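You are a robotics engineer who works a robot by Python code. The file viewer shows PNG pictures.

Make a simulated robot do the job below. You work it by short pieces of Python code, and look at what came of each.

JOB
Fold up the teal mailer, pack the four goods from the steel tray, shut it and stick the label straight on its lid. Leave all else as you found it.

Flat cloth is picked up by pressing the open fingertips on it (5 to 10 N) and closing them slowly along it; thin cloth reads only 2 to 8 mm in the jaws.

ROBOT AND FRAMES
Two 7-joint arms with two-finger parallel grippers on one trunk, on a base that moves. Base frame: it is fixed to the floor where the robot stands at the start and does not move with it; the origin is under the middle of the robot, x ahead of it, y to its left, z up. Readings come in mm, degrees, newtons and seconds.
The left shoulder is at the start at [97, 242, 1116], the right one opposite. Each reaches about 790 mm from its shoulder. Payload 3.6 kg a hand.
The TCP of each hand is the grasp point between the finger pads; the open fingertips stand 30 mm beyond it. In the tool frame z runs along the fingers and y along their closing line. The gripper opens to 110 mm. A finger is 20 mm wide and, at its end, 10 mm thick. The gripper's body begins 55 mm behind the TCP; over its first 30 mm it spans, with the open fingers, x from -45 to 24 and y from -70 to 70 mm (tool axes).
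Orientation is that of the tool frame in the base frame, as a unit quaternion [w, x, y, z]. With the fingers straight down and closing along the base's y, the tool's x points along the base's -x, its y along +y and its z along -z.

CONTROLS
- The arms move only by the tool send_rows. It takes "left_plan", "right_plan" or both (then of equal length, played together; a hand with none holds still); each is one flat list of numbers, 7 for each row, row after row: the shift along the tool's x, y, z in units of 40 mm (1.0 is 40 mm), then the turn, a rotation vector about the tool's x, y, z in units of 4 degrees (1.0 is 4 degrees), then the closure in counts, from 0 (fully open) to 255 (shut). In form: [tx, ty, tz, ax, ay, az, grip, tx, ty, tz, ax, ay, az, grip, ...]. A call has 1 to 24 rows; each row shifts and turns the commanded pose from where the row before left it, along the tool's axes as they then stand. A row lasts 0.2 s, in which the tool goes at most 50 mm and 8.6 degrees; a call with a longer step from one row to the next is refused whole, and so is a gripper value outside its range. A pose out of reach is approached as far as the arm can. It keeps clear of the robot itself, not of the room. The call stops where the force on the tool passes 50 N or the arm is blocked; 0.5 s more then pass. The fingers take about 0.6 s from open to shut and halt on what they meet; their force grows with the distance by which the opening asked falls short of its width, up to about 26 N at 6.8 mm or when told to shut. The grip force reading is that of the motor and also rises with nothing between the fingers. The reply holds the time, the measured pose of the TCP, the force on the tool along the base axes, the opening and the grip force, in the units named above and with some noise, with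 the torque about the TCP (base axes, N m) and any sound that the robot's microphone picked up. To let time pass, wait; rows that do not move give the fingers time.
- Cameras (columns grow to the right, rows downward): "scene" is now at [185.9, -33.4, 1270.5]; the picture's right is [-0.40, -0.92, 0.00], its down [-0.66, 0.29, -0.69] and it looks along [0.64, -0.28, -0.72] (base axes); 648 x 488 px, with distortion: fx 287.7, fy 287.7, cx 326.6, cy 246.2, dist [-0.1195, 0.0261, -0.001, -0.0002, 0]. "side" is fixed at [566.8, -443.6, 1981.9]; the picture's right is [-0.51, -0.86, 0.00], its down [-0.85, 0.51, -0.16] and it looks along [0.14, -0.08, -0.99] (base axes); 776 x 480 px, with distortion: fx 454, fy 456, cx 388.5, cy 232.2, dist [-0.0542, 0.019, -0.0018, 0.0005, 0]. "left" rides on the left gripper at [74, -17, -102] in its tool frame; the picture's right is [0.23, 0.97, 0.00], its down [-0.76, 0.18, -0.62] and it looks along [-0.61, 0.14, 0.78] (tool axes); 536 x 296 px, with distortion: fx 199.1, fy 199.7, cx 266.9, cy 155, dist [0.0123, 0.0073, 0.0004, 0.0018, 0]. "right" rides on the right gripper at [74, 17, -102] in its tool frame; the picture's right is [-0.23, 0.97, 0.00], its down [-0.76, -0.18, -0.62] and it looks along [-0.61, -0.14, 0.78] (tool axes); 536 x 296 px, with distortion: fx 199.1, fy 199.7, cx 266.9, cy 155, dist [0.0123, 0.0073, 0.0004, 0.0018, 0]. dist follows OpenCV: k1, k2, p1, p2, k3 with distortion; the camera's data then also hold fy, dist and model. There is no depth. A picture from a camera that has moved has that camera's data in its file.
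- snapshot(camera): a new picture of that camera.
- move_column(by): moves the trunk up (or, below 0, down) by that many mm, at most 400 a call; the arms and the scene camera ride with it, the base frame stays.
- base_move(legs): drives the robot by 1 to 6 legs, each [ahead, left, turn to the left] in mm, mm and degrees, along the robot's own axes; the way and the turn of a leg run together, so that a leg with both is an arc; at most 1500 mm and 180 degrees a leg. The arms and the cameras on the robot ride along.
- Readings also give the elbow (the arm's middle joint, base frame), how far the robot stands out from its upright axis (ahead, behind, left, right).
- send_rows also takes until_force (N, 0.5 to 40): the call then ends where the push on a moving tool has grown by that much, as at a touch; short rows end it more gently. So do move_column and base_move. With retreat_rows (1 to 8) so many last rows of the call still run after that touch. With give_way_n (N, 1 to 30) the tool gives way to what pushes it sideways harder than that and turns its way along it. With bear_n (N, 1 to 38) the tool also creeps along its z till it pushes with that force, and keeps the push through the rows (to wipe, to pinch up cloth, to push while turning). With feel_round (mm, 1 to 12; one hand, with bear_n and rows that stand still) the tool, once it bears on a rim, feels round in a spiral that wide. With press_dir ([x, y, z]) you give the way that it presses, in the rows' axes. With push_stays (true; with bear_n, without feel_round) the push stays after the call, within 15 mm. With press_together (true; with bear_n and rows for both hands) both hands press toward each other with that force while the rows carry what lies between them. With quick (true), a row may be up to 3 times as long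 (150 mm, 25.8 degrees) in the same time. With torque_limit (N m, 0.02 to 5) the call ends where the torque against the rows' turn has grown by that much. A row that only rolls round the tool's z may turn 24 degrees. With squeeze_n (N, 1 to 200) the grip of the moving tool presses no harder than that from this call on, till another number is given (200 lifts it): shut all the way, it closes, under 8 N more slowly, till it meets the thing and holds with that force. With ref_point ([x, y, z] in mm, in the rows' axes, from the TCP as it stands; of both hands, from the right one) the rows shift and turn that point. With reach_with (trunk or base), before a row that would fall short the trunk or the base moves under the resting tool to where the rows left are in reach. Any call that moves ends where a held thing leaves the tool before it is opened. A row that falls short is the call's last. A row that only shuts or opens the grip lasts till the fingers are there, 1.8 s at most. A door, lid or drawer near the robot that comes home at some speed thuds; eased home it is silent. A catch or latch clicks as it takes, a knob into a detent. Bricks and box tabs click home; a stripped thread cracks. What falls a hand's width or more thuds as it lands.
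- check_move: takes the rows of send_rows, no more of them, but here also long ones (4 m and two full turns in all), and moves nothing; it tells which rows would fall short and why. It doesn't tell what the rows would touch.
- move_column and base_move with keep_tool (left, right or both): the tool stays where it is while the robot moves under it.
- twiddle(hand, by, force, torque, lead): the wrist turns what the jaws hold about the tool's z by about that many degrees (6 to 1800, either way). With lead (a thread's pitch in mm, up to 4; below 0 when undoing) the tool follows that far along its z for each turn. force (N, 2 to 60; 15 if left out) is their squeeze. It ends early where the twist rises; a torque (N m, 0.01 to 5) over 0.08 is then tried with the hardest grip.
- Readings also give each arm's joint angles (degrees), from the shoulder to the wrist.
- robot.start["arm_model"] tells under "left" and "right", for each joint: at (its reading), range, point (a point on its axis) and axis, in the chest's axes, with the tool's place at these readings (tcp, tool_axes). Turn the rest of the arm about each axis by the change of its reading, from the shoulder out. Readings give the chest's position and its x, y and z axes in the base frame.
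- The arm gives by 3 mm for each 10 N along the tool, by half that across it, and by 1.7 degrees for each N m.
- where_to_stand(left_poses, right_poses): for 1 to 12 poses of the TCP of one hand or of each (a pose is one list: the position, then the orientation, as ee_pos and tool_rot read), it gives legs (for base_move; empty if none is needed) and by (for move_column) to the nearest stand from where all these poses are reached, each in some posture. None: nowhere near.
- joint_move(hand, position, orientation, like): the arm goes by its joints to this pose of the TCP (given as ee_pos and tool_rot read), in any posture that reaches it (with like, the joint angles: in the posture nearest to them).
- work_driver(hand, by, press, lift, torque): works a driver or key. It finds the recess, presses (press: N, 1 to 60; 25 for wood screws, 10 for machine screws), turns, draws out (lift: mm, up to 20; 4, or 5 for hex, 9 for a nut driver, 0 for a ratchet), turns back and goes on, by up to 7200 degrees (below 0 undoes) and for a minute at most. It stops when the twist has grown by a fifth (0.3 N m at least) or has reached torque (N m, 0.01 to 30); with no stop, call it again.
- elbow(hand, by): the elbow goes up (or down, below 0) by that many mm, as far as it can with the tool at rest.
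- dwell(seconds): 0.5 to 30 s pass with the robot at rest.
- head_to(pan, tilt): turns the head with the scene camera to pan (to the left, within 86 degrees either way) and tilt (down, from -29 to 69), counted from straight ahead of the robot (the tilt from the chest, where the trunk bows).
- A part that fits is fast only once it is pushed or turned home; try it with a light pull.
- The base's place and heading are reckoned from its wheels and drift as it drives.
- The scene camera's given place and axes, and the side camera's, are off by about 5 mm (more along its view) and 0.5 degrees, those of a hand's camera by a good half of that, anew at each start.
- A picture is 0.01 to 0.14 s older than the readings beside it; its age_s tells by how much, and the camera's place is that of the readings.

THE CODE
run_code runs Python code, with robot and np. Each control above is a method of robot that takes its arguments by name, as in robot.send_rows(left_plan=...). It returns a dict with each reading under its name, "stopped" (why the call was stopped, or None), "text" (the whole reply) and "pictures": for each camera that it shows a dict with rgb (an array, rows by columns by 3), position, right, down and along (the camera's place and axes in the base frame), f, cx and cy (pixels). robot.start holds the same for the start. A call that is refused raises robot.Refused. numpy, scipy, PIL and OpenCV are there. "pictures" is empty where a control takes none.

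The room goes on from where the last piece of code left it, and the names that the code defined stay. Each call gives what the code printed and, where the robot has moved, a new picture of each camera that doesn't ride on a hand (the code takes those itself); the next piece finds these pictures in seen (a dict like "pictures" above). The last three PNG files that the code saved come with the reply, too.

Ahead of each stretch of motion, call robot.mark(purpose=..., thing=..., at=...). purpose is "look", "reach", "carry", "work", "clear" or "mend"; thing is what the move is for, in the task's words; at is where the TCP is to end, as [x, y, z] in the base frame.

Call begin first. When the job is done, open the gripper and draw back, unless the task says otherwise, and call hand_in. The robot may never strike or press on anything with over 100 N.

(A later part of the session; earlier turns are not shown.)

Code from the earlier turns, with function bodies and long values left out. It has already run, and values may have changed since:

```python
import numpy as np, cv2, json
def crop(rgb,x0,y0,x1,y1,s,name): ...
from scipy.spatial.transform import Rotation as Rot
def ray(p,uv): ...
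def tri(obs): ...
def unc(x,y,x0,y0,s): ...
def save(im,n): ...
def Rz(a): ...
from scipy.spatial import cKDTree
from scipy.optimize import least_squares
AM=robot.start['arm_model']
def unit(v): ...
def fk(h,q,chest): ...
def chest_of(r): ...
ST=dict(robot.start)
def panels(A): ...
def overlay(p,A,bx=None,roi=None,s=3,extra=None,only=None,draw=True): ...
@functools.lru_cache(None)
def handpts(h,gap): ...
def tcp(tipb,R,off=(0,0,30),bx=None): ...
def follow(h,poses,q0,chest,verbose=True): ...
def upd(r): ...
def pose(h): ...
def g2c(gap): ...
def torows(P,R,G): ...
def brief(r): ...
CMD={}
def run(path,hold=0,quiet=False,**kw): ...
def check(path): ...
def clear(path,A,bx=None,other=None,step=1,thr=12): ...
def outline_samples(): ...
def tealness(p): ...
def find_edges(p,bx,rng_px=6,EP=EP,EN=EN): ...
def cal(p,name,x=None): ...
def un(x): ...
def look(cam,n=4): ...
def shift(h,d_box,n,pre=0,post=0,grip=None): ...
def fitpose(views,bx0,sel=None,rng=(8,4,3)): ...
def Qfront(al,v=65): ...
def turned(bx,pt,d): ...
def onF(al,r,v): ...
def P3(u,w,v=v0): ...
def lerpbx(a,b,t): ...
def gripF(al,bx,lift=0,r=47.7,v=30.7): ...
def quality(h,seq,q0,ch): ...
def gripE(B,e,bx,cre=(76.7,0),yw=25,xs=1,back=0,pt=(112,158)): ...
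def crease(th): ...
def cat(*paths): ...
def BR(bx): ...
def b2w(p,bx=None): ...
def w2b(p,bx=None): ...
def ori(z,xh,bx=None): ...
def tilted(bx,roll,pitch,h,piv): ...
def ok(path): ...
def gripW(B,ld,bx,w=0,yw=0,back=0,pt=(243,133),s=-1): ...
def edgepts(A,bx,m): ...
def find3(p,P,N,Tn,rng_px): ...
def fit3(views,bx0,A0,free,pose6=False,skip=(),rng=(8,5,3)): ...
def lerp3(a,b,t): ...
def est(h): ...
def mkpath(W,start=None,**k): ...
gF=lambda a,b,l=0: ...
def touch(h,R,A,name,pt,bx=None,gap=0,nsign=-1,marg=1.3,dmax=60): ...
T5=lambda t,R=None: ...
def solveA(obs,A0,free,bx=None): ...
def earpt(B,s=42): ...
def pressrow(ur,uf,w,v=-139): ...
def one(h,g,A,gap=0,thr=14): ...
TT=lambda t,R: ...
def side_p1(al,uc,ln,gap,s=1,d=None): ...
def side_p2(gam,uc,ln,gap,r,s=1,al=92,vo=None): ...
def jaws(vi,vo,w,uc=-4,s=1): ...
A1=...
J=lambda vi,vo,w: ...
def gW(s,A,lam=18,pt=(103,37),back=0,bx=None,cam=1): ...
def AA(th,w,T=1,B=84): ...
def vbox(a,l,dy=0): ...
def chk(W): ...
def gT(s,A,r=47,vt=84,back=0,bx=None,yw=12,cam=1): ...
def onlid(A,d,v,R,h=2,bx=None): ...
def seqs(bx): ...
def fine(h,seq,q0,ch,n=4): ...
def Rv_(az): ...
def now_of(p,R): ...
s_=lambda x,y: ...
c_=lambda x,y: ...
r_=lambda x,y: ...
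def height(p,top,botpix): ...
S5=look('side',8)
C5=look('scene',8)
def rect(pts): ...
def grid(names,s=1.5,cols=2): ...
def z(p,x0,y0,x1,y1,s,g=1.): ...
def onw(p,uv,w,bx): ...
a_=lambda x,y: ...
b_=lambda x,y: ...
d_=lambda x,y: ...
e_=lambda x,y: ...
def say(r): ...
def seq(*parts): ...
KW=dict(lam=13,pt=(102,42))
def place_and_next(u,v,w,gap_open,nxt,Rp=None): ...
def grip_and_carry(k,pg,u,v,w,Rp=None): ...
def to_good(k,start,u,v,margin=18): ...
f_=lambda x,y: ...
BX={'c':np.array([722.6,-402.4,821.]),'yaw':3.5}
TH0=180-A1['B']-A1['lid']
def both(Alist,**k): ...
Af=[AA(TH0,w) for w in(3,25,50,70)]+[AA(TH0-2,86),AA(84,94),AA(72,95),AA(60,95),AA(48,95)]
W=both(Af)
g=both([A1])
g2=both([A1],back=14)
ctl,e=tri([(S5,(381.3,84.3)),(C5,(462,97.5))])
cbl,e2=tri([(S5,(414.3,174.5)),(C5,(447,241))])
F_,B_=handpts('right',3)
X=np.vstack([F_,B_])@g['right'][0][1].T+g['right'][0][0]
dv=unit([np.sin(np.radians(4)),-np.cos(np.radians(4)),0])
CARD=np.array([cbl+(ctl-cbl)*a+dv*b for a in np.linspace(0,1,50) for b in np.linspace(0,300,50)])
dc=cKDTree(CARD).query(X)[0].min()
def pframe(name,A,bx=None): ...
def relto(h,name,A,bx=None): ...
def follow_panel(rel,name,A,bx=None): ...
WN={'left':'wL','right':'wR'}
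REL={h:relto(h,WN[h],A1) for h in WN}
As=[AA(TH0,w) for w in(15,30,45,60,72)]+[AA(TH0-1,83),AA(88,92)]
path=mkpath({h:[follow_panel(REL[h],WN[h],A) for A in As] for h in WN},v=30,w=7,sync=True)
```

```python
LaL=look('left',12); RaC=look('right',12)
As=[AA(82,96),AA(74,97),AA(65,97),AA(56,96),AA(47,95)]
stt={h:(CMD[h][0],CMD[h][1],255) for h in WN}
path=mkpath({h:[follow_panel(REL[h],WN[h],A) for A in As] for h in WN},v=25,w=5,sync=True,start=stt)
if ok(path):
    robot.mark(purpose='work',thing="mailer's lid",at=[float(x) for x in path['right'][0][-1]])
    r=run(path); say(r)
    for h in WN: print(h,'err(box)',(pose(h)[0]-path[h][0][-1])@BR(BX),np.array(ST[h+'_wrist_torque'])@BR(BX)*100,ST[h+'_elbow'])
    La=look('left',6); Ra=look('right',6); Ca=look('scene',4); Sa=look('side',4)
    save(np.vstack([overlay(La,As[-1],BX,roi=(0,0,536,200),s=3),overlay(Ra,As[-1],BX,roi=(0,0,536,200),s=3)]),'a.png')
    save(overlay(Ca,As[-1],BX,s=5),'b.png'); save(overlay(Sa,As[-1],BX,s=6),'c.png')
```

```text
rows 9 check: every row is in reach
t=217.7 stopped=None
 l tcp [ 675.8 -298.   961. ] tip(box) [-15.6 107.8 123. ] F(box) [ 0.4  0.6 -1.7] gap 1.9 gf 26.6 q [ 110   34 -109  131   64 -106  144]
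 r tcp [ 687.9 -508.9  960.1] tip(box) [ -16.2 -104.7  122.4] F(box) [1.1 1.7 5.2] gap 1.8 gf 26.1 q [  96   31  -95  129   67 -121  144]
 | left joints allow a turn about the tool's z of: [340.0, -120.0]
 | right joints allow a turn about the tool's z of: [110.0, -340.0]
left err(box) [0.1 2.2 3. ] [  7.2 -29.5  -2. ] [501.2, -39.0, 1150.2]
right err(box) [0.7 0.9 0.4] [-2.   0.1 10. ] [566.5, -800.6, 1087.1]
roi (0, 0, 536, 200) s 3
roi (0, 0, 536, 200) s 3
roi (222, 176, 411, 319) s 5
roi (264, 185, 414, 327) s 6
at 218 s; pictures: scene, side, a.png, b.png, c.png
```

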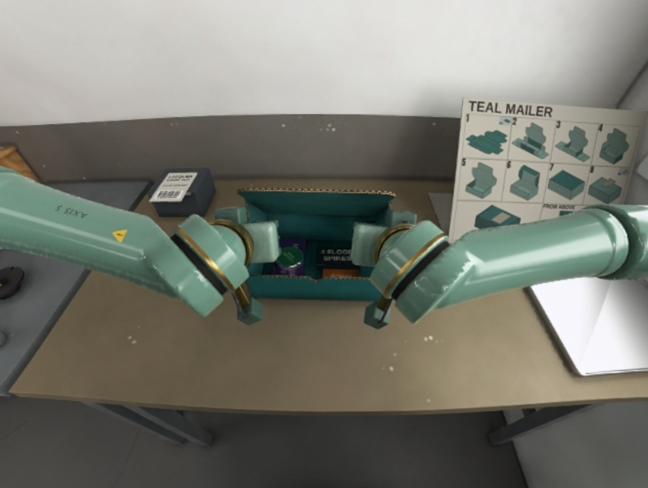

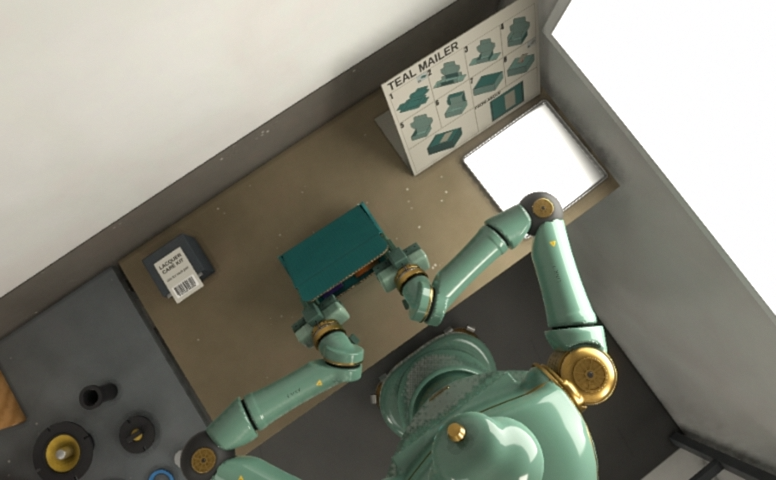

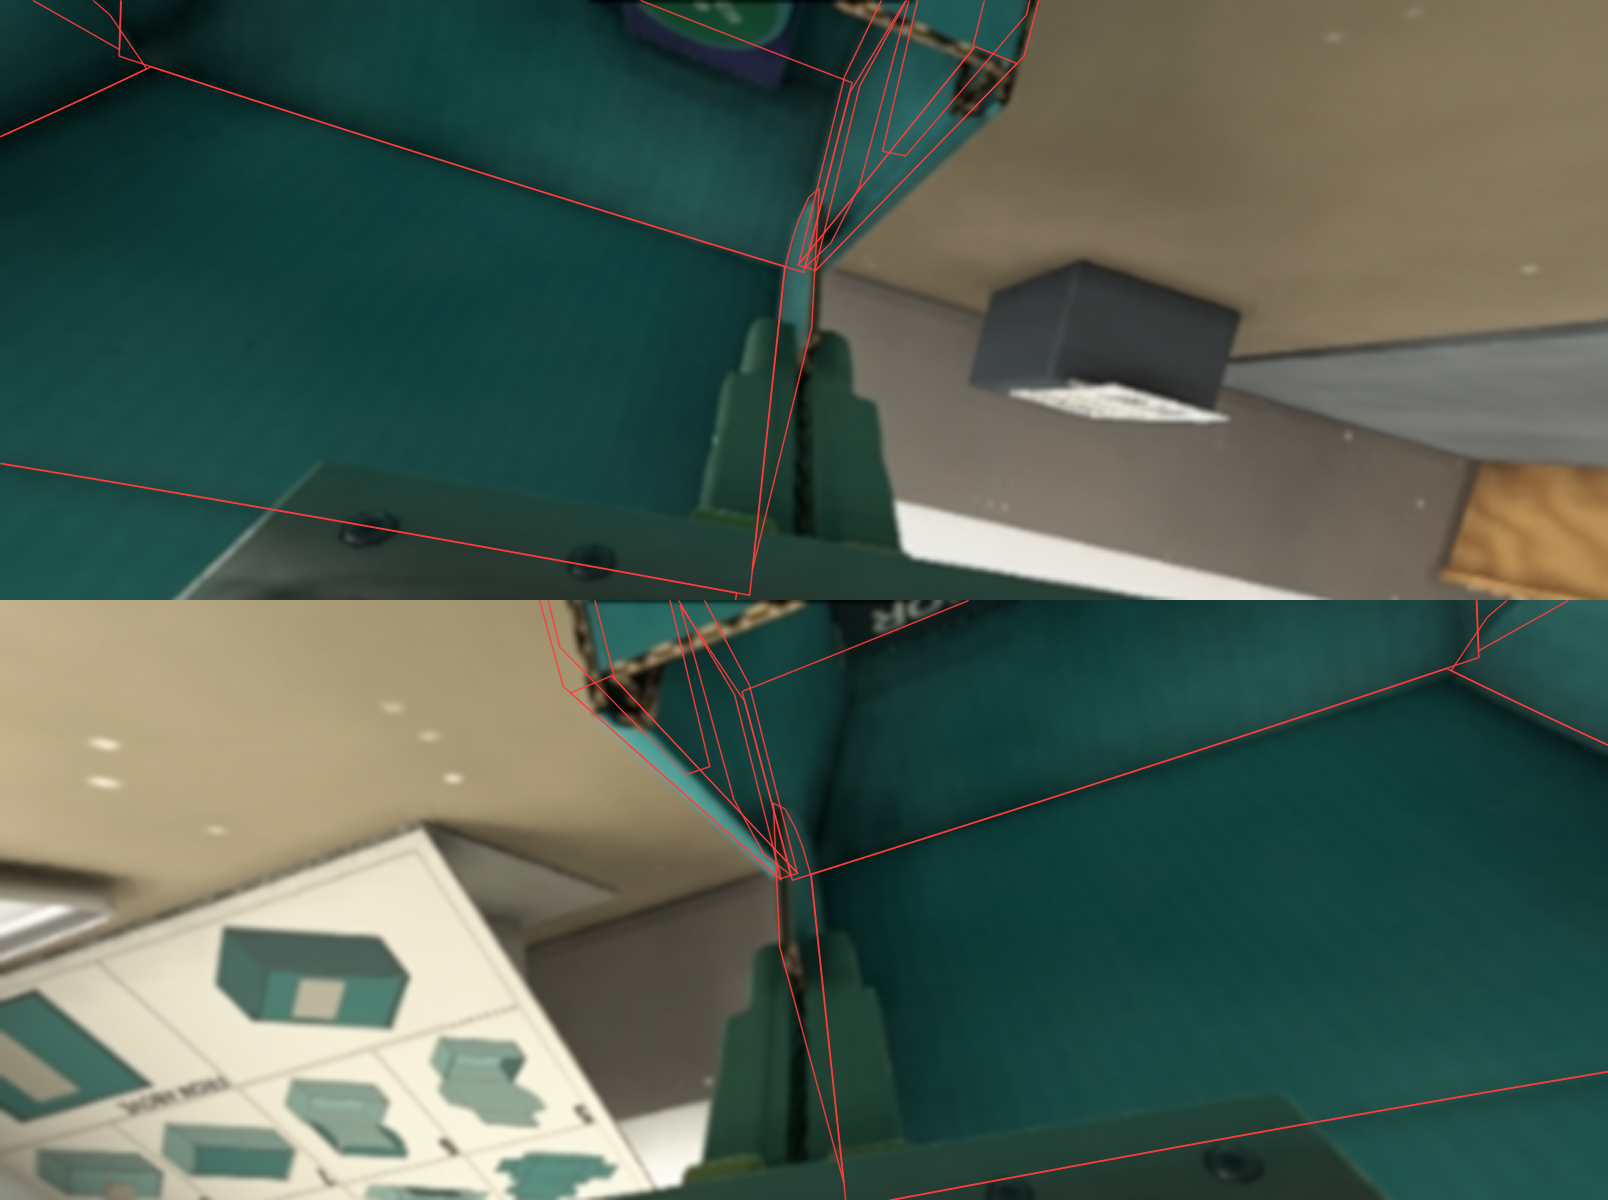

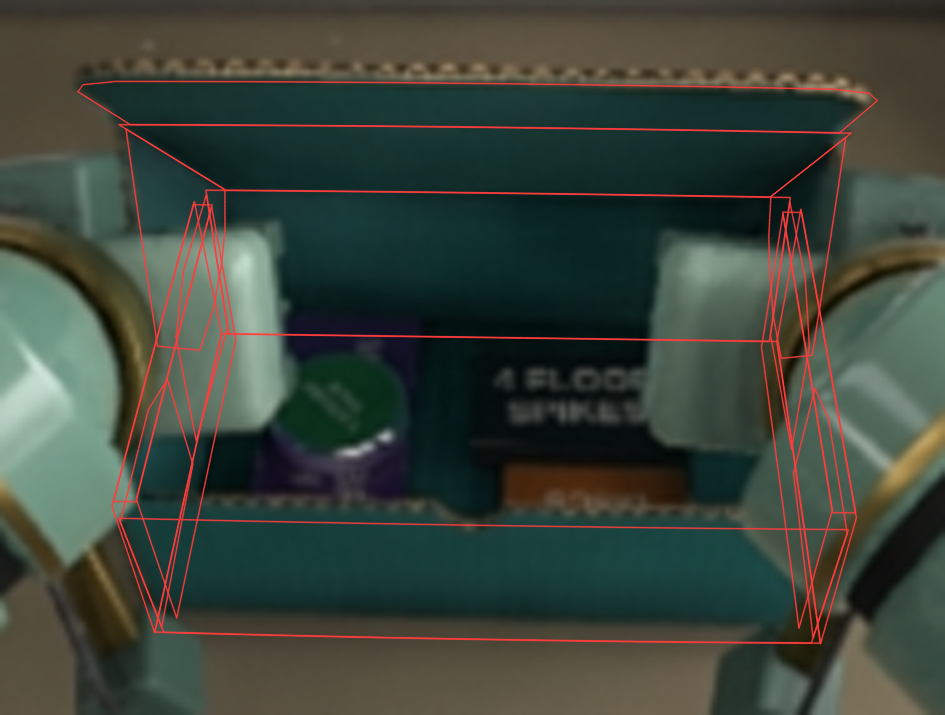

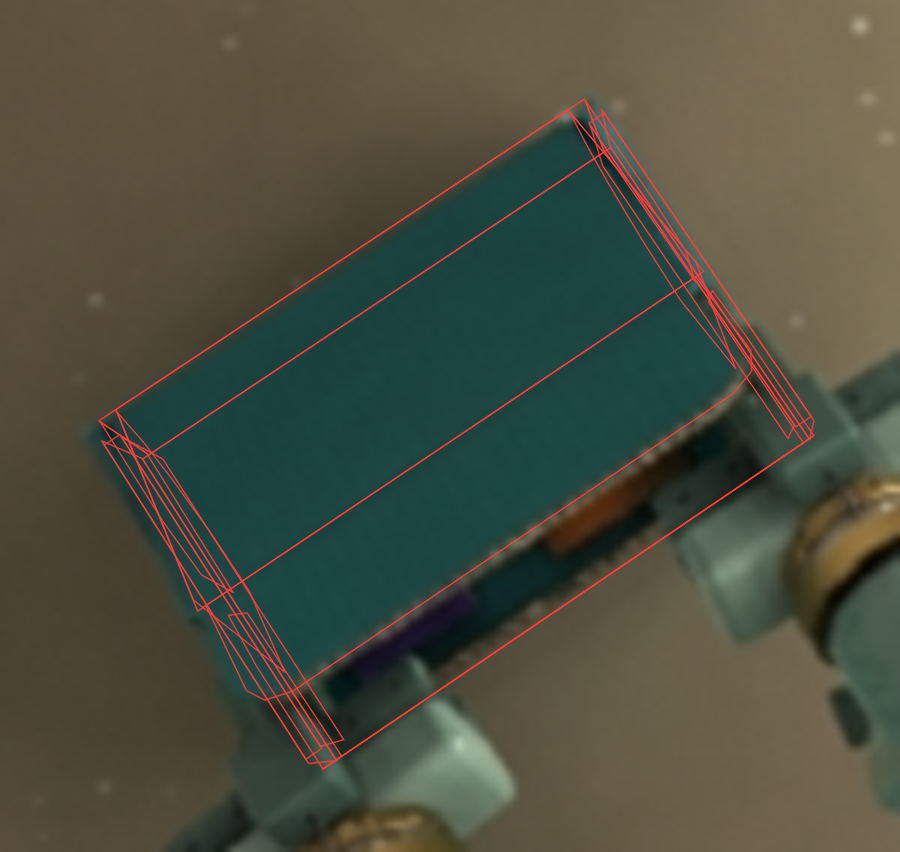

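```python
La=look('left',10); Ra=look('right',10); Ca=look('scene',10); Sa=look('side',10); LaL2=La
def lineobs(p,uvs,name,a,b): return [(p,np.array(uv,float),name,a,b) for uv in uvs]
def fitlines(obs,A0,bx0,free,prior=None,pose=(0,1,2)):
    "obs: (picture,pixel,panel,flat point a,flat point b): pixel lies on the line a-b"
    def mk(x):
        d=np.zeros(3); d[list(pose)]=x[:len(pose)]
        return dict(A0,**dict(zip(free,x[len(pose):]))),{'c':bx0['c']+Rz(bx0['yaw'])@np.array([d[0],d[1],0]),'yaw':bx0['yaw']+d[2]}
    x0=np.r_[np.zeros(len(pose)),[A0[k] for k in free]]
    def res(x):
        A,bx=mk(x); pn=panels(A); r=[]
        for p,uv,k,a,b in obs:
            P=[b2w(pn[k][0]@np.array([*q,0.][:3] if len(q)==2 else q,float)+pn[k][1],bx) for q in(a,b)]
            o,d=ray(p,uv); n=unit(np.cross(d,P[1]-P[0])); r.append((P[0]-o)@n)
        return np.r_[r,(x-x0)*0.03]
    so=least_squares(res,x0); A,bx=mk(so.x); print('c',bx['c'],'yaw %.1f'%bx['yaw'],{k:round(float(A[k]),1) for k in free},'theta %.1f'%(180-A['B']-A['lid']),'\nres',so.fun[:len(obs)]); return A,bx
crop(Ca['rgb'],225,180,410,310,8,'a.png'); crop(Sa['rgb'],270,190,410,320,10,'b.png')
save(np.hstack([z(La,250,0,370,110,7,.6),z(Ra,170,0,290,110,7,.6)]),'c.png')
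```

```text
at 218 s; pictures: a.png, b.png, c.png
```

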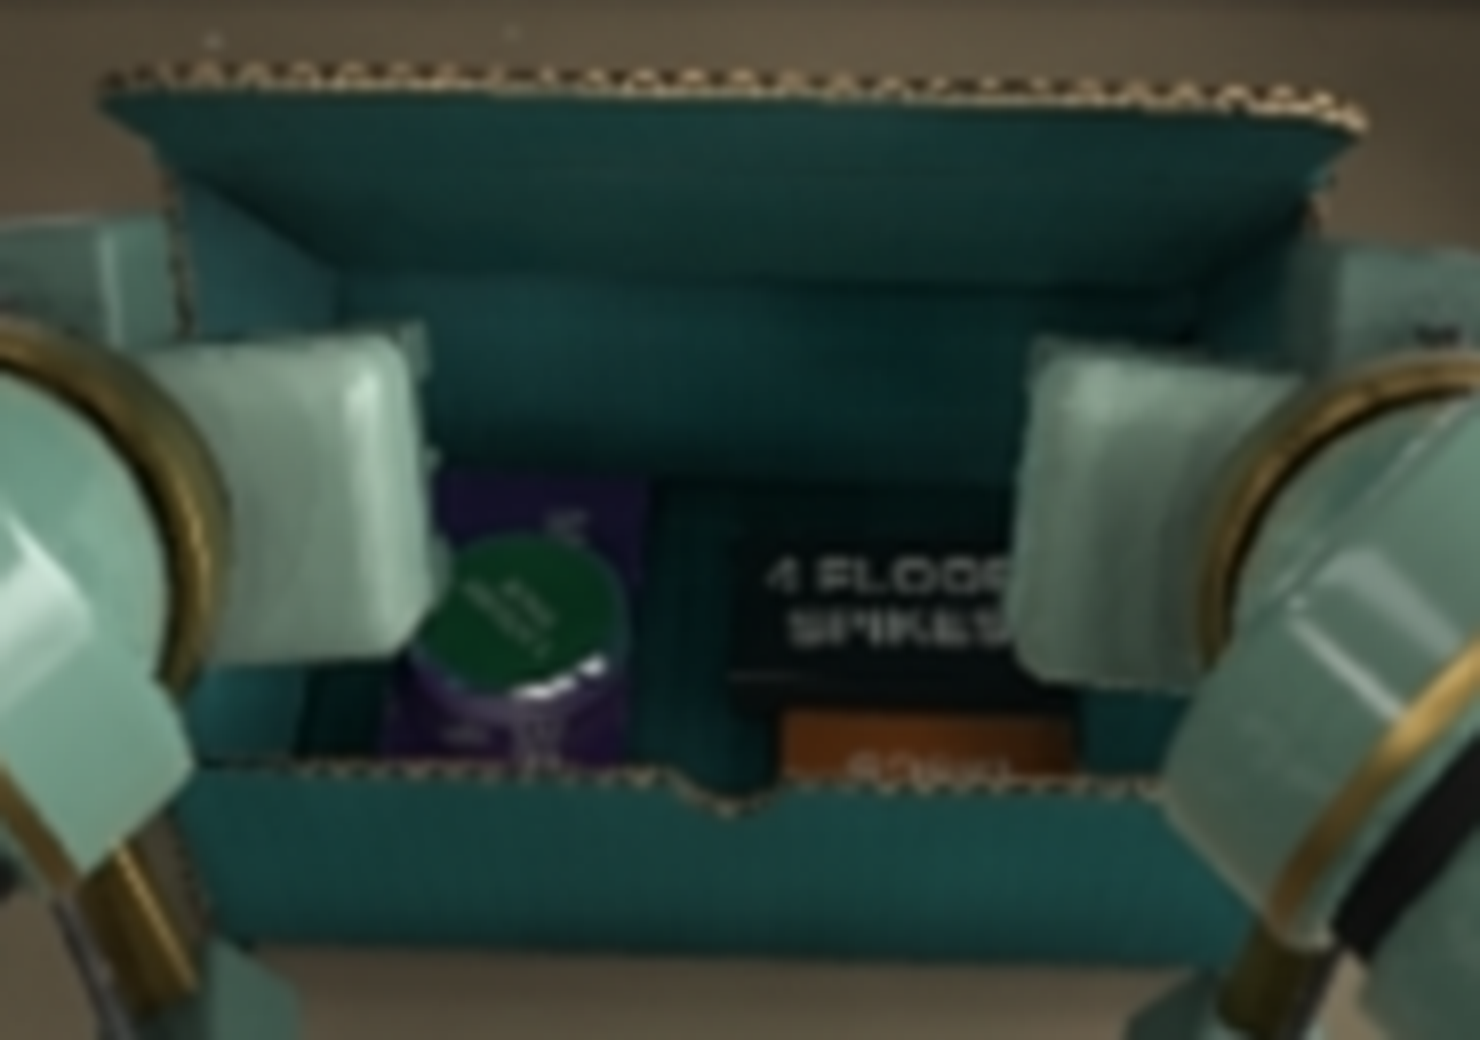

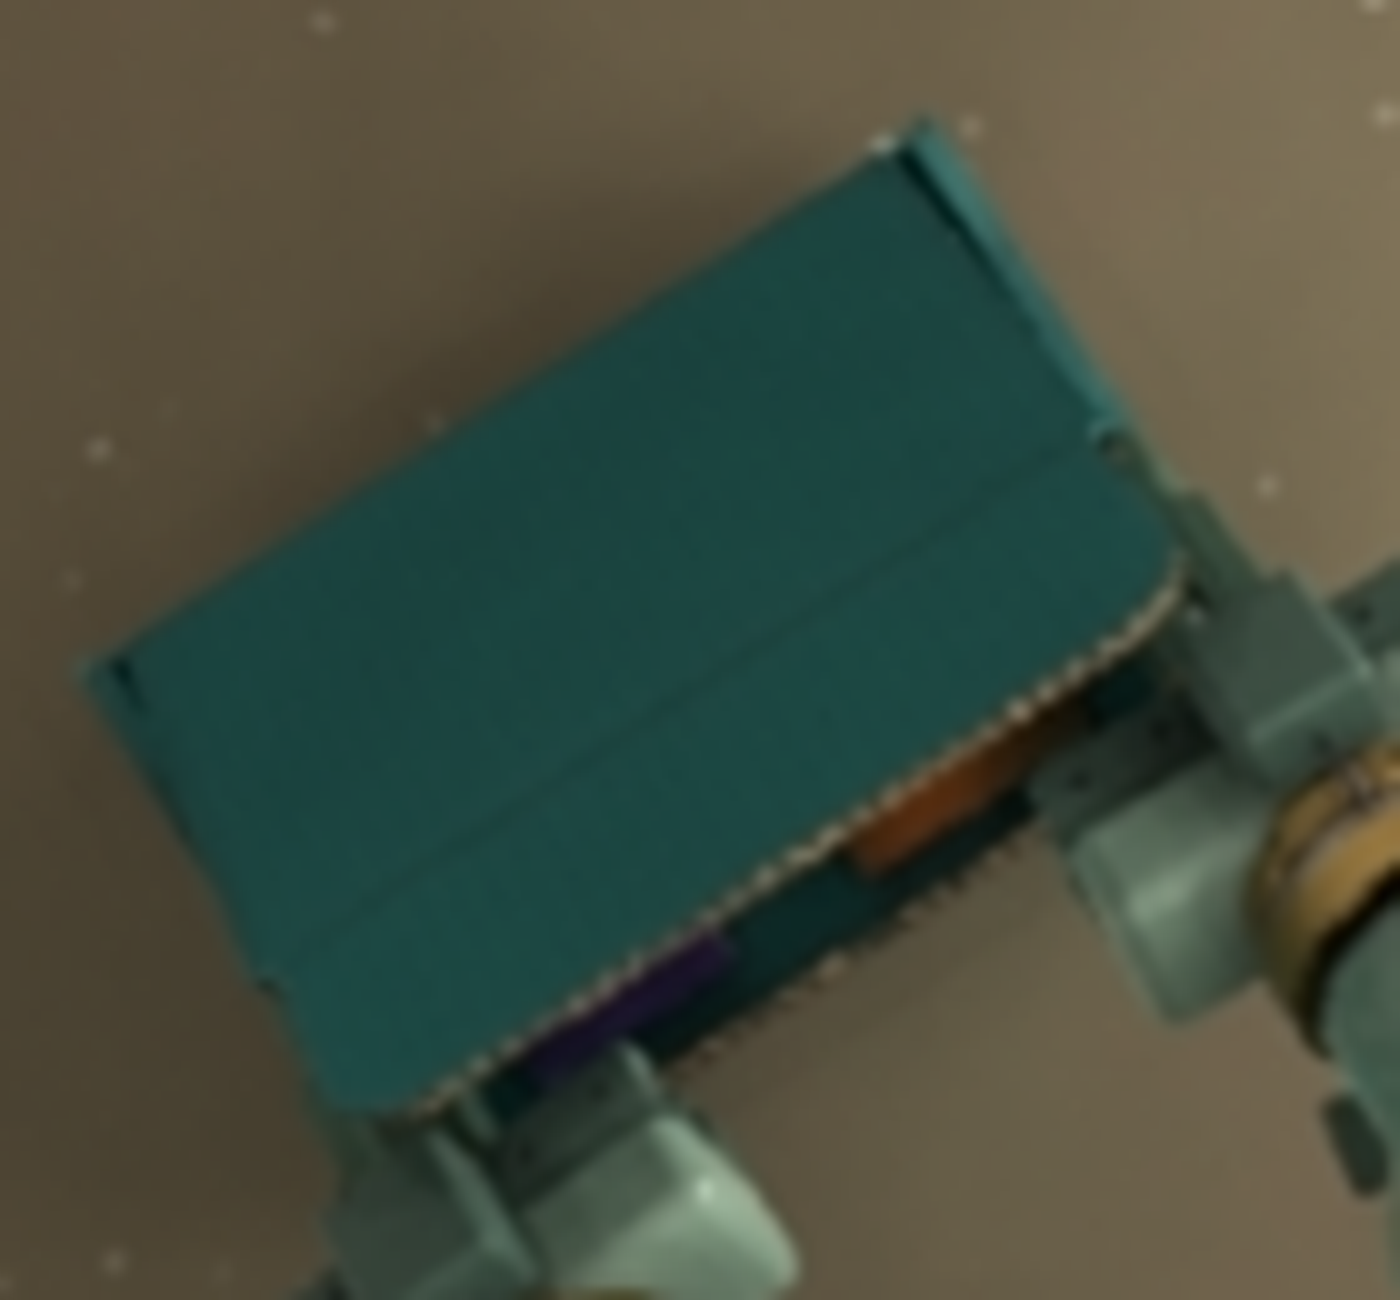

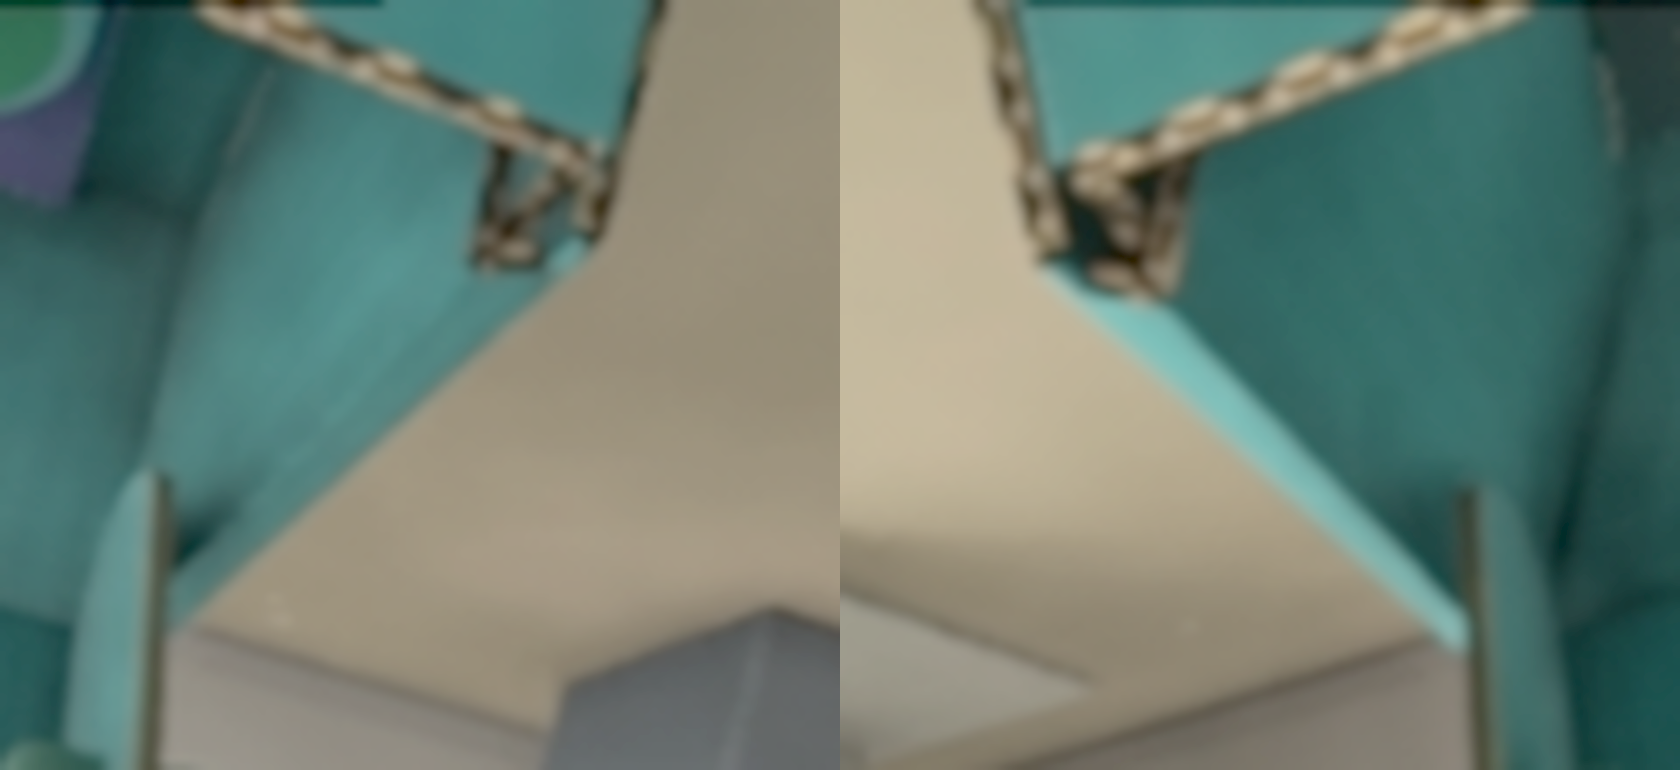

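```python
ca=lambda x,y:unc(x,y,225,180,8); sa=lambda x,y:unc(x,y,270,190,10); la=lambda x,y:unc(x,y,250,0,7); ra=lambda x,y:unc(x-840,y,170,0,7)
obs=(lineobs(Ca,[ca(320,768),ca(620,776),ca(850,783),ca(1130,790)],'F',(-151.7,-100),(-151.7,100))
 +lineobs(Sa,[sa(700,1050),sa(980,865)],'F',(-151.7,-100),(-151.7,100))
 +lineobs(La,[la(240,18),la(560,152)],'F',(-151.7,-100),(-151.7,100))+lineobs(Ra,[ra(1120,157),ra(1480,18)],'F',(-151.7,-100),(-151.7,100))
 +lineobs(Ca,[ca(320,945),ca(1130,963)],'base',(-77.7,-100,-.5),(-77.7,100,-.5))
 +lineobs(Ca,[ca(240,76),ca(730,84),ca(1240,98)],'T',(370.5,-100),(370.5,100))
 +lineobs(Sa,[sa(480,1072),sa(800,856),sa(1100,660)],'T',(370.5,-100),(370.5,100))
 +lineobs(Sa,[sa(350,918),sa(1040,460)],'lid',(301.5,-100,-1.3),(301.5,100,-1.3))
 +lineobs(Sa,[sa(200,612),sa(820,192)],'lid',(151.5,-100,-1.3),(151.5,100,-1.3))
 +lineobs(Ca,[ca(400,272),ca(1100,292)],'lid',(152.5,-100,1.3),(152.5,100,1.3))
 +lineobs(La,[la(540,308),la(240,578)],'oL',(-70,196.7,-1.3),(70,196.7,-1.3))+lineobs(Ra,[ra(1080,303),ra(1420,622)],'oR',(-70,-196.7,-1.3),(70,-196.7,-1.3)))
A4,bx4=fitlines(obs,AA(47,95,0,90),{'c':BX['c']+[8,0,0],'yaw':3.5},['B','lid','T','F'])
save(overlay(Ca,A4,bx4,s=6),'a.png'); save(overlay(Sa,A4,bx4,s=7),'b.png')
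save(np.vstack([overlay(La,A4,bx4,roi=(0,0,536,200),s=3),overlay(Ra,A4,bx4,roi=(0,0,536,200),s=3)]),'c.png')
```

```text
c [ 732.5 -400.1  821. ] yaw 3.1 {'B': 94.9, 'lid': 37.3, 'T': 0.1, 'F': 83.7} theta 47.8 
res [-0.6 -0.5 -0.1  0.3  1.4  1.8 -1.  -1.1 -0.5 -1.  -0.3 -0.6 -1.1 -0.6 -0.1  0.9  0.3  1.   0.2 -0.2  2.7 -0.4 -3.4 -1.4  0.7  0.7 -0.1 -1.3]
roi (219, 174, 410, 315) s 6
roi (262, 184, 411, 325) s 7
roi (0, 0, 536, 200) s 3
roi (0, 0, 536, 200) s 3
at 218 s; pictures: a.png, b.png, c.png
```

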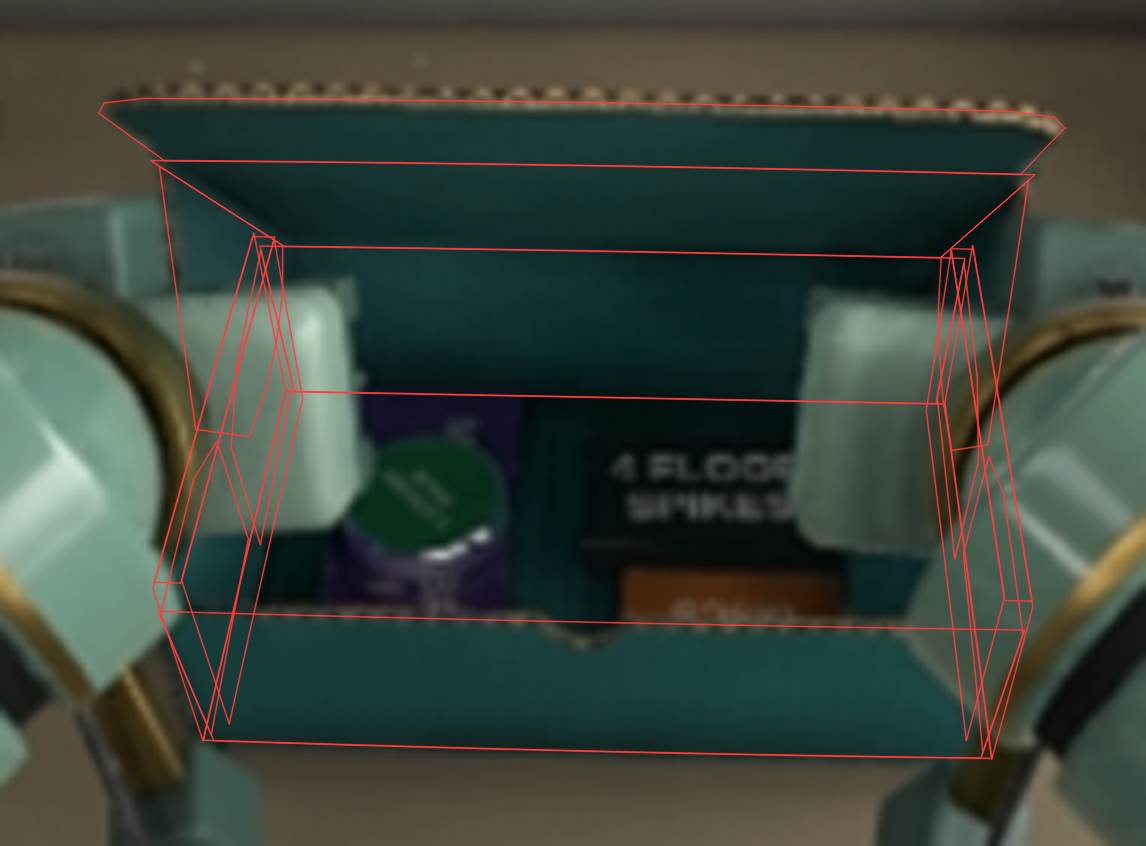

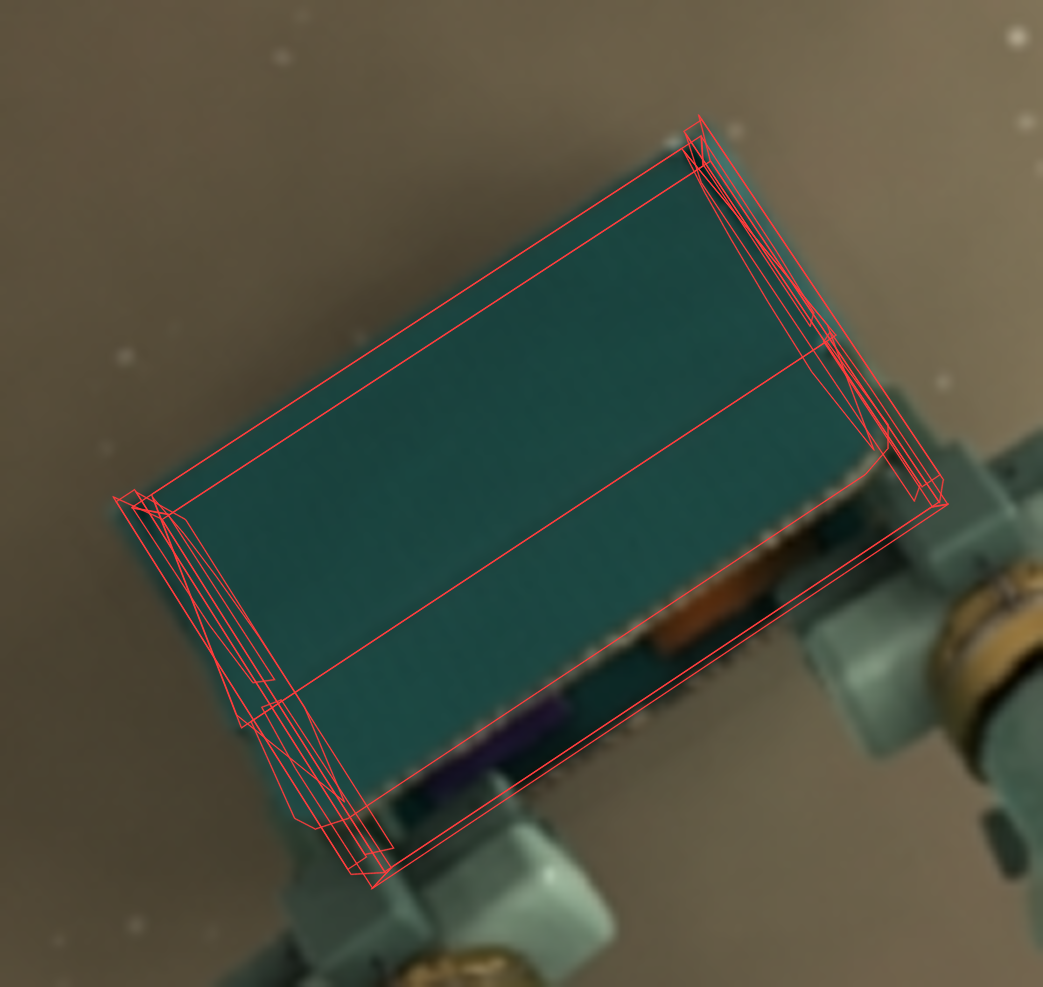

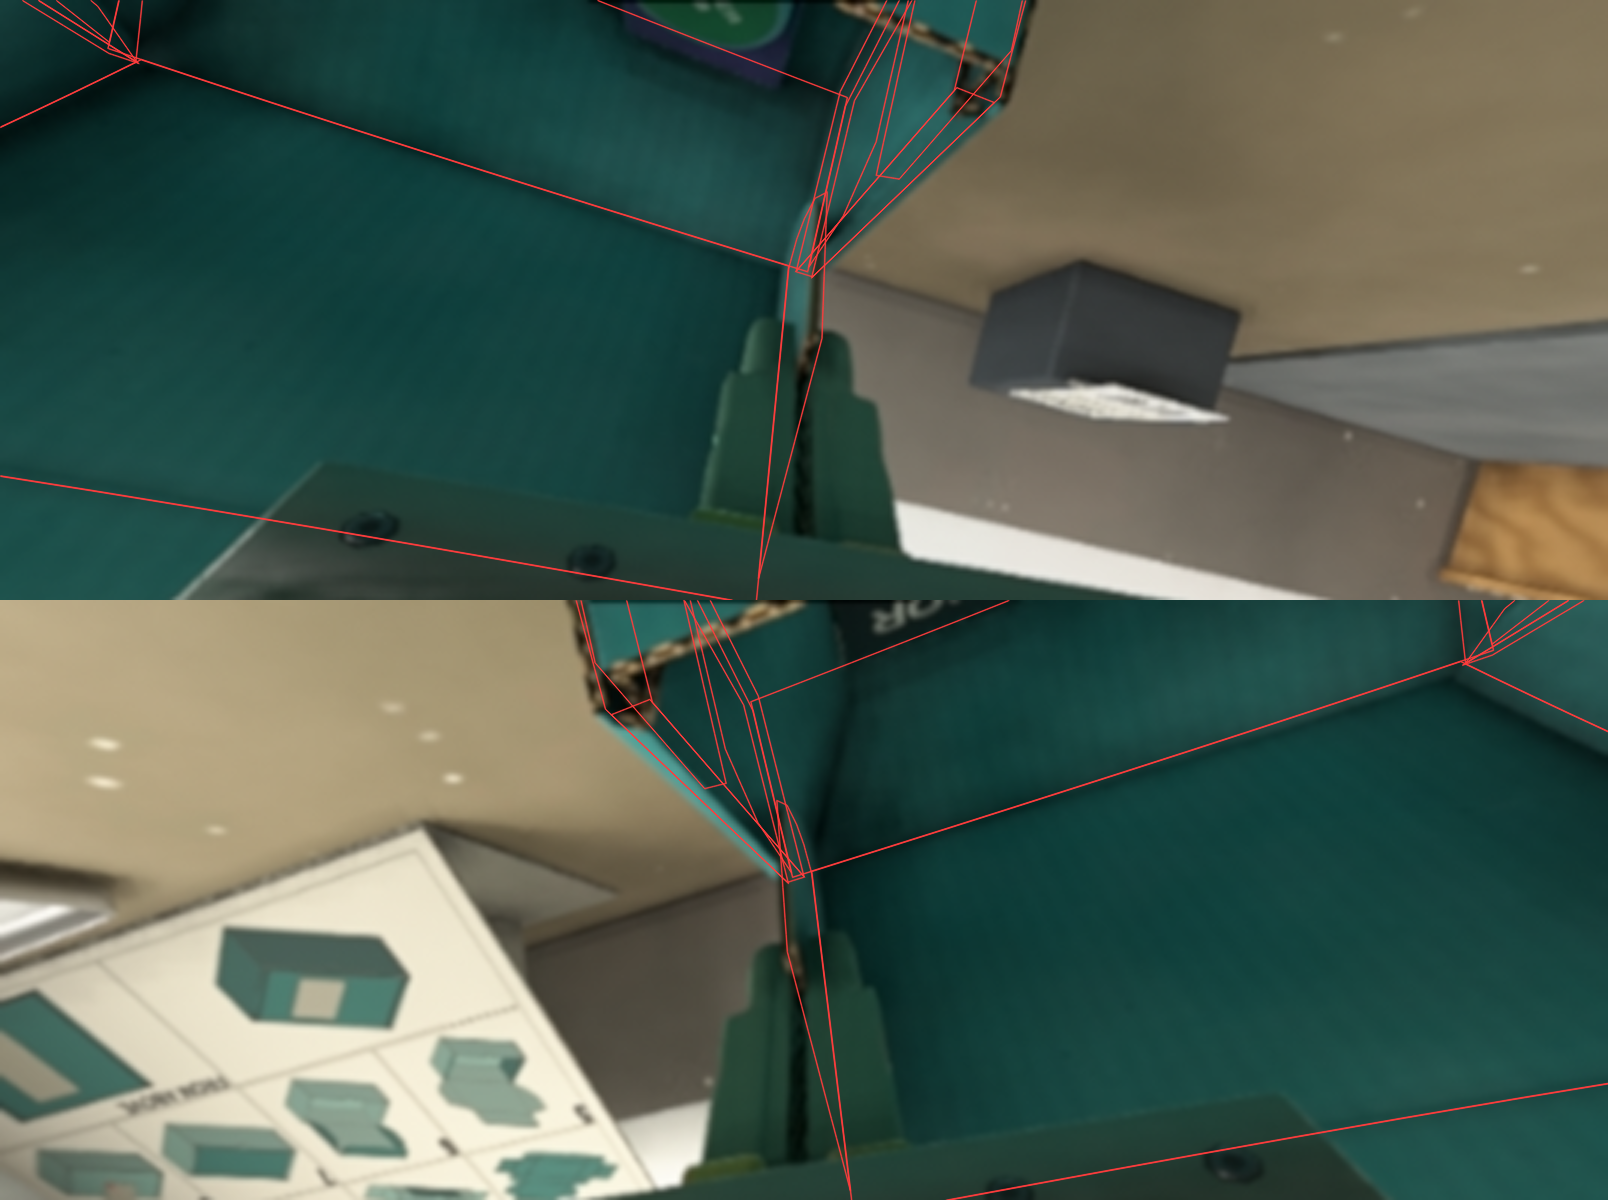

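```python
BX={'c':np.array([732.3,-400.6,821.]),'yaw':3.2}; Rd=ori([0,0,-1],[-1,0,0])
A1['F']=84.5; B5=93.
A5=AA(48,90,0,B5)
ch=chest_of(ST); q0=ST['left_joint angles']; pl,Rl=pose('left')
print(fk('left',q0,ch)[0]-pl)
def dense(path,h): return list(zip(path[h][0][1:],path[h][1][1:]))
def trace(h,path,q0,every=1,show=True):
    qs=follow(h,dense(path,h),q0,ch,False); rg=np.array(AM[h]['range']); w=0;m=99;ez=1e4;dq=0
    for i,((p,R),q) in enumerate(zip(dense(path,h),qs)):
        pp,RR,pts,_=fk(h,q,ch); e=np.linalg.norm(pp-p); w=max(w,e); m=min(m,np.minimum(q-rg[:,0],rg[:,1]-q).min()); ez=min(ez,pts[3][2])
        dq=max(dq,np.abs(q-(qs[i-1] if i else q0)).max())
        if show and (i%every==0 or i==len(qs)-1): print(i,np.round(w2b(p+30*R[:,2])),np.round(q),'err %.1f'%e,np.round(pts[3]))
    return round(w,1),round(m,1),round(ez),round(dq),qs[-1]
def zdir(az,el): a,e=np.radians(az),np.radians(el); return np.array([np.cos(e)*np.cos(a),np.cos(e)*np.sin(a),np.sin(e)])
def oriroll(az,el,roll):
    "roll 0: camera down; positive roll turns it about the tool's z"
    R=ori(zdir(az,el),[0,0,-1]); return R@Rz(roll)
gA=gT(1,A5,back=42); Rb=BR(BX).T@gA[1]; print('goal z',Rb[:,2],'roll',np.degrees(Rot.from_matrix(ori(Rb[:,2],[0,0,-1]).T@gA[1]).as_rotvec()))
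p1=pl-Rl[:,2]*31
res=[]
for el in(0,12,24):
  for az in(-35,-55):
    for ro in(30,60):
      for tip in((-10,165,190),(20,175,215)):
        Rm=oriroll(az,el,-ro); Rm0=oriroll(-8,-18,-8)
        path=mkpath({'left':[(p1,Rl),(tcp((-45,150,150),Rm0),Rm0),(tcp(tip,Rm),Rm),gA]},v=40,w=8)
        t=trace('left',path,q0,show=False); print(el,az,ro,tip,len(path['left'][0])-1,t[:4],np.round(t[4]))
```

```text
[-0.  -0.2  0.2]
goal z [-0.1 -1.   0.2] roll [   0.     0.  -137.4]
0 -35 30 (-10, 165, 190) 27 (np.float64(9.6), np.float64(2.0), 1020, 26) [ 111.   48. -126.   83.    2.   90.  168.]
0 -35 30 (20, 175, 215) 27 (np.float64(9.5), np.float64(2.0), 1030, 26) [ 111.   48. -126.   83.    2.   90.  168.]
0 -35 60 (-10, 165, 190) 27 (np.float64(9.5), np.float64(2.0), 988, 32) [ 111.   48. -127.   83.    2.   91.  168.]
0 -35 60 (20, 175, 215) 27 (np.float64(9.6), np.float64(2.0), 1007, 40) [ 111.   48. -127.   83.    2.   91.  168.]
0 -55 30 (-10, 165, 190) 28 (np.float64(9.7), np.float64(2.0), 1031, 18) [ 111.   48. -126.   83.    2.   90.  168.]
0 -55 30 (20, 175, 215) 28 (np.float64(9.7), np.float64(2.0), 1031, 19) [ 111.   48. -126.   83.    2.   90.  168.]
0 -55 60 (-10, 165, 190) 26 (np.float64(9.8), np.float64(2.0), 1031, 17) [ 111.   48. -126.   83.    2.   90.  168.]
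0 -55 60 (20, 175, 215) 26 (np.float64(9.8), np.float64(2.0), 1032, 23) [ 111.   48. -126.   83.    2.   90.  168.]
12 -35 30 (-10, 165, 190) 29 (np.float64(9.5), np.float64(2.0), 933, 18) [ 111.   48. -126.   83.    2.   90.  168.]
12 -35 30 (20, 175, 215) 29 (np.float64(9.5), np.float64(2.0), 949, 16) [ 111.   48. -126.   83.    2.   90.  168.]
12 -35 60 (-10, 165, 190) 28 (np.float64(9.6), np.float64(2.0), 913, 22) [ 111.   48. -126.   83.    2.   90.  168.]
12 -35 60 (20, 175, 215) 28 (np.float64(9.6), np.float64(2.0), 934, 20) [ 111.   48. -126.   83.    2.   90.  168.]
12 -55 30 (-10, 165, 190) 30 (np.float64(9.4), np.float64(2.0), 949, 17) [ 110.   48. -126.   83.    2.   90.  168.]
12 -55 30 (20, 175, 215) 30 (np.float64(9.5), np.float64(2.0), 983, 17) [ 110.   48. -126.   83.    2.   90.  168.]
12 -55 60 (-10, 165, 190) 28 (np.float64(9.6), np.float64(2.0), 994, 15) [ 110.   48. -126.   83.    2.   90.  168.]
12 -55 60 (20, 175, 215) 28 (np.float64(9.6), np.float64(2.0), 1030, 15) [ 111.   48. -126.   83.    2.   90.  168.]
24 -35 30 (-10, 165, 190) 31 (np.float64(9.4), np.float64(2.0), 828, 32) [ 111.   48. -126.   83.    2.   90.  168.]
24 -35 30 (20, 175, 215) 31 (np.float64(9.5), np.float64(2.0), 852, 25) [ 111.   48. -126.   83.    2.   90.  168.]
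24 -35 60 (-10, 165, 190) 30 (np.float64(9.5), np.float64(2.0), 857, 15) [ 111.   48. -126.   83.    2.   90.  168.]
24 -35 60 (20, 175, 215) 30 (np.float64(9.5), np.float64(2.0), 876, 15) [ 111.   48. -126.   83.    2.   90.  168.]
24 -55 30 (-10, 165, 190) 32 (np.float64(9.3), np.float64(2.0), 870, 20) [ 110.   48. -125.   83.    2.   90.  168.]
24 -55 30 (20, 175, 215) 32 (np.float64(9.3), np.float64(2.0), 896, 17) [ 110.   48. -126.   83.    2.   90.  168.]
24 -55 60 (-10, 165, 190) 30 (np.float64(9.4), np.float64(2.0), 925, 14) [ 110.   48. -125.   83.    2.   90.  168.]
24 -55 60 (20, 175, 215) 30 (np.float64(9.5), np.float64(2.0), 953, 14) [ 110.   48. -126.   83.    2.   90.  168.]
at 218 s; pictures: none, as the robot has not moved
```

```python
FK=dict(r=44,vt=87,yw=3,cam=-1)
gA=gT(1,A5,back=38,**FK)
foldseq=[gT(1,A5,**FK),gT(1,AA(42,90,50,B5),**FK),gT(1,AA(33,90,96,B5),**FK),gT(1,AA(20,90,97,85),**FK)]
def chkpath(h,path,extra=()):
    P,R,G=path[h]; P=np.array(list(P)+[e[0] for e in extra]); R=np.array(list(R)+[e[1] for e in extra]); G=np.r_[G,[G[-1]]*len(extra)]
    return robot.check_move(**{h+'_plan':[x for row in torows(P,R,G) for x in row]})['text']
cands={}
for el in(-28,-18,-8,2):
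  for az in(-45,-60):
    for tip in((-35,165,185),):
        Rm=oriroll(az,el,18); Rm0=oriroll(-12,-28,3)
        path=mkpath({'left':[(p1,Rl),(tcp((-42,148,148),Rm0),Rm0),(tcp(tip,Rm),Rm),gA]},v=40,w=7.5)
        t=trace('left',path,q0,show=False); cands[el,az]=path
        print(el,az,tip,len(path['left'][0])-1,t[:4],np.round(t[4]),'\n    ',chkpath('left',path,foldseq)[:230])
```

```text
-28 -45 (-35, 165, 185) 19 (np.float64(0.1), np.float64(2.8), 900, 29) [  45.   27.   -7.   92.  152. -101.  -69.] 
     every row is in reach
-28 -60 (-35, 165, 185) 20 (np.float64(0.1), np.float64(2.8), 899, 29) [  45.   27.   -7.   92.  152. -102.  -69.] 
     every row is in reach
-18 -45 (-35, 165, 185) 19 (np.float64(0.1), np.float64(2.7), 898, 60) [  45.   26.   -6.   92.  152. -102.  -68.] 
     every row is in reach
-18 -60 (-35, 165, 185) 19 (np.float64(0.1), np.float64(2.8), 898, 44) [  45.   26.   -6.   92.  152. -102.  -68.] 
     every row is in reach
-8 -45 (-35, 165, 185) 18 (np.float64(0.1), np.float64(2.6), 1032, 16) [ 72.  56. -64.  92. -34.  72.  28.] 
     every row is in reach
-8 -60 (-35, 165, 185) 18 (np.float64(0.1), np.float64(2.7), 1070, 17) [ 86.  58. -84.  92. -21.  70.  19.] 
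     every row is in reach
2 -45 (-35, 165, 185) 19 (np.float64(0.1), np.float64(2.5), 927, 33) [ 52.  44. -29.  92. -64.  83.  43.] 
     every row is in reach
2 -60 (-35, 165, 185) 18 (np.float64(0.1), np.float64(2.7), 983, 19) [ 59.  50. -43.  92. -50.  76.  37.] 
     every row is in reach
at 218 s; pictures: scene, side
```

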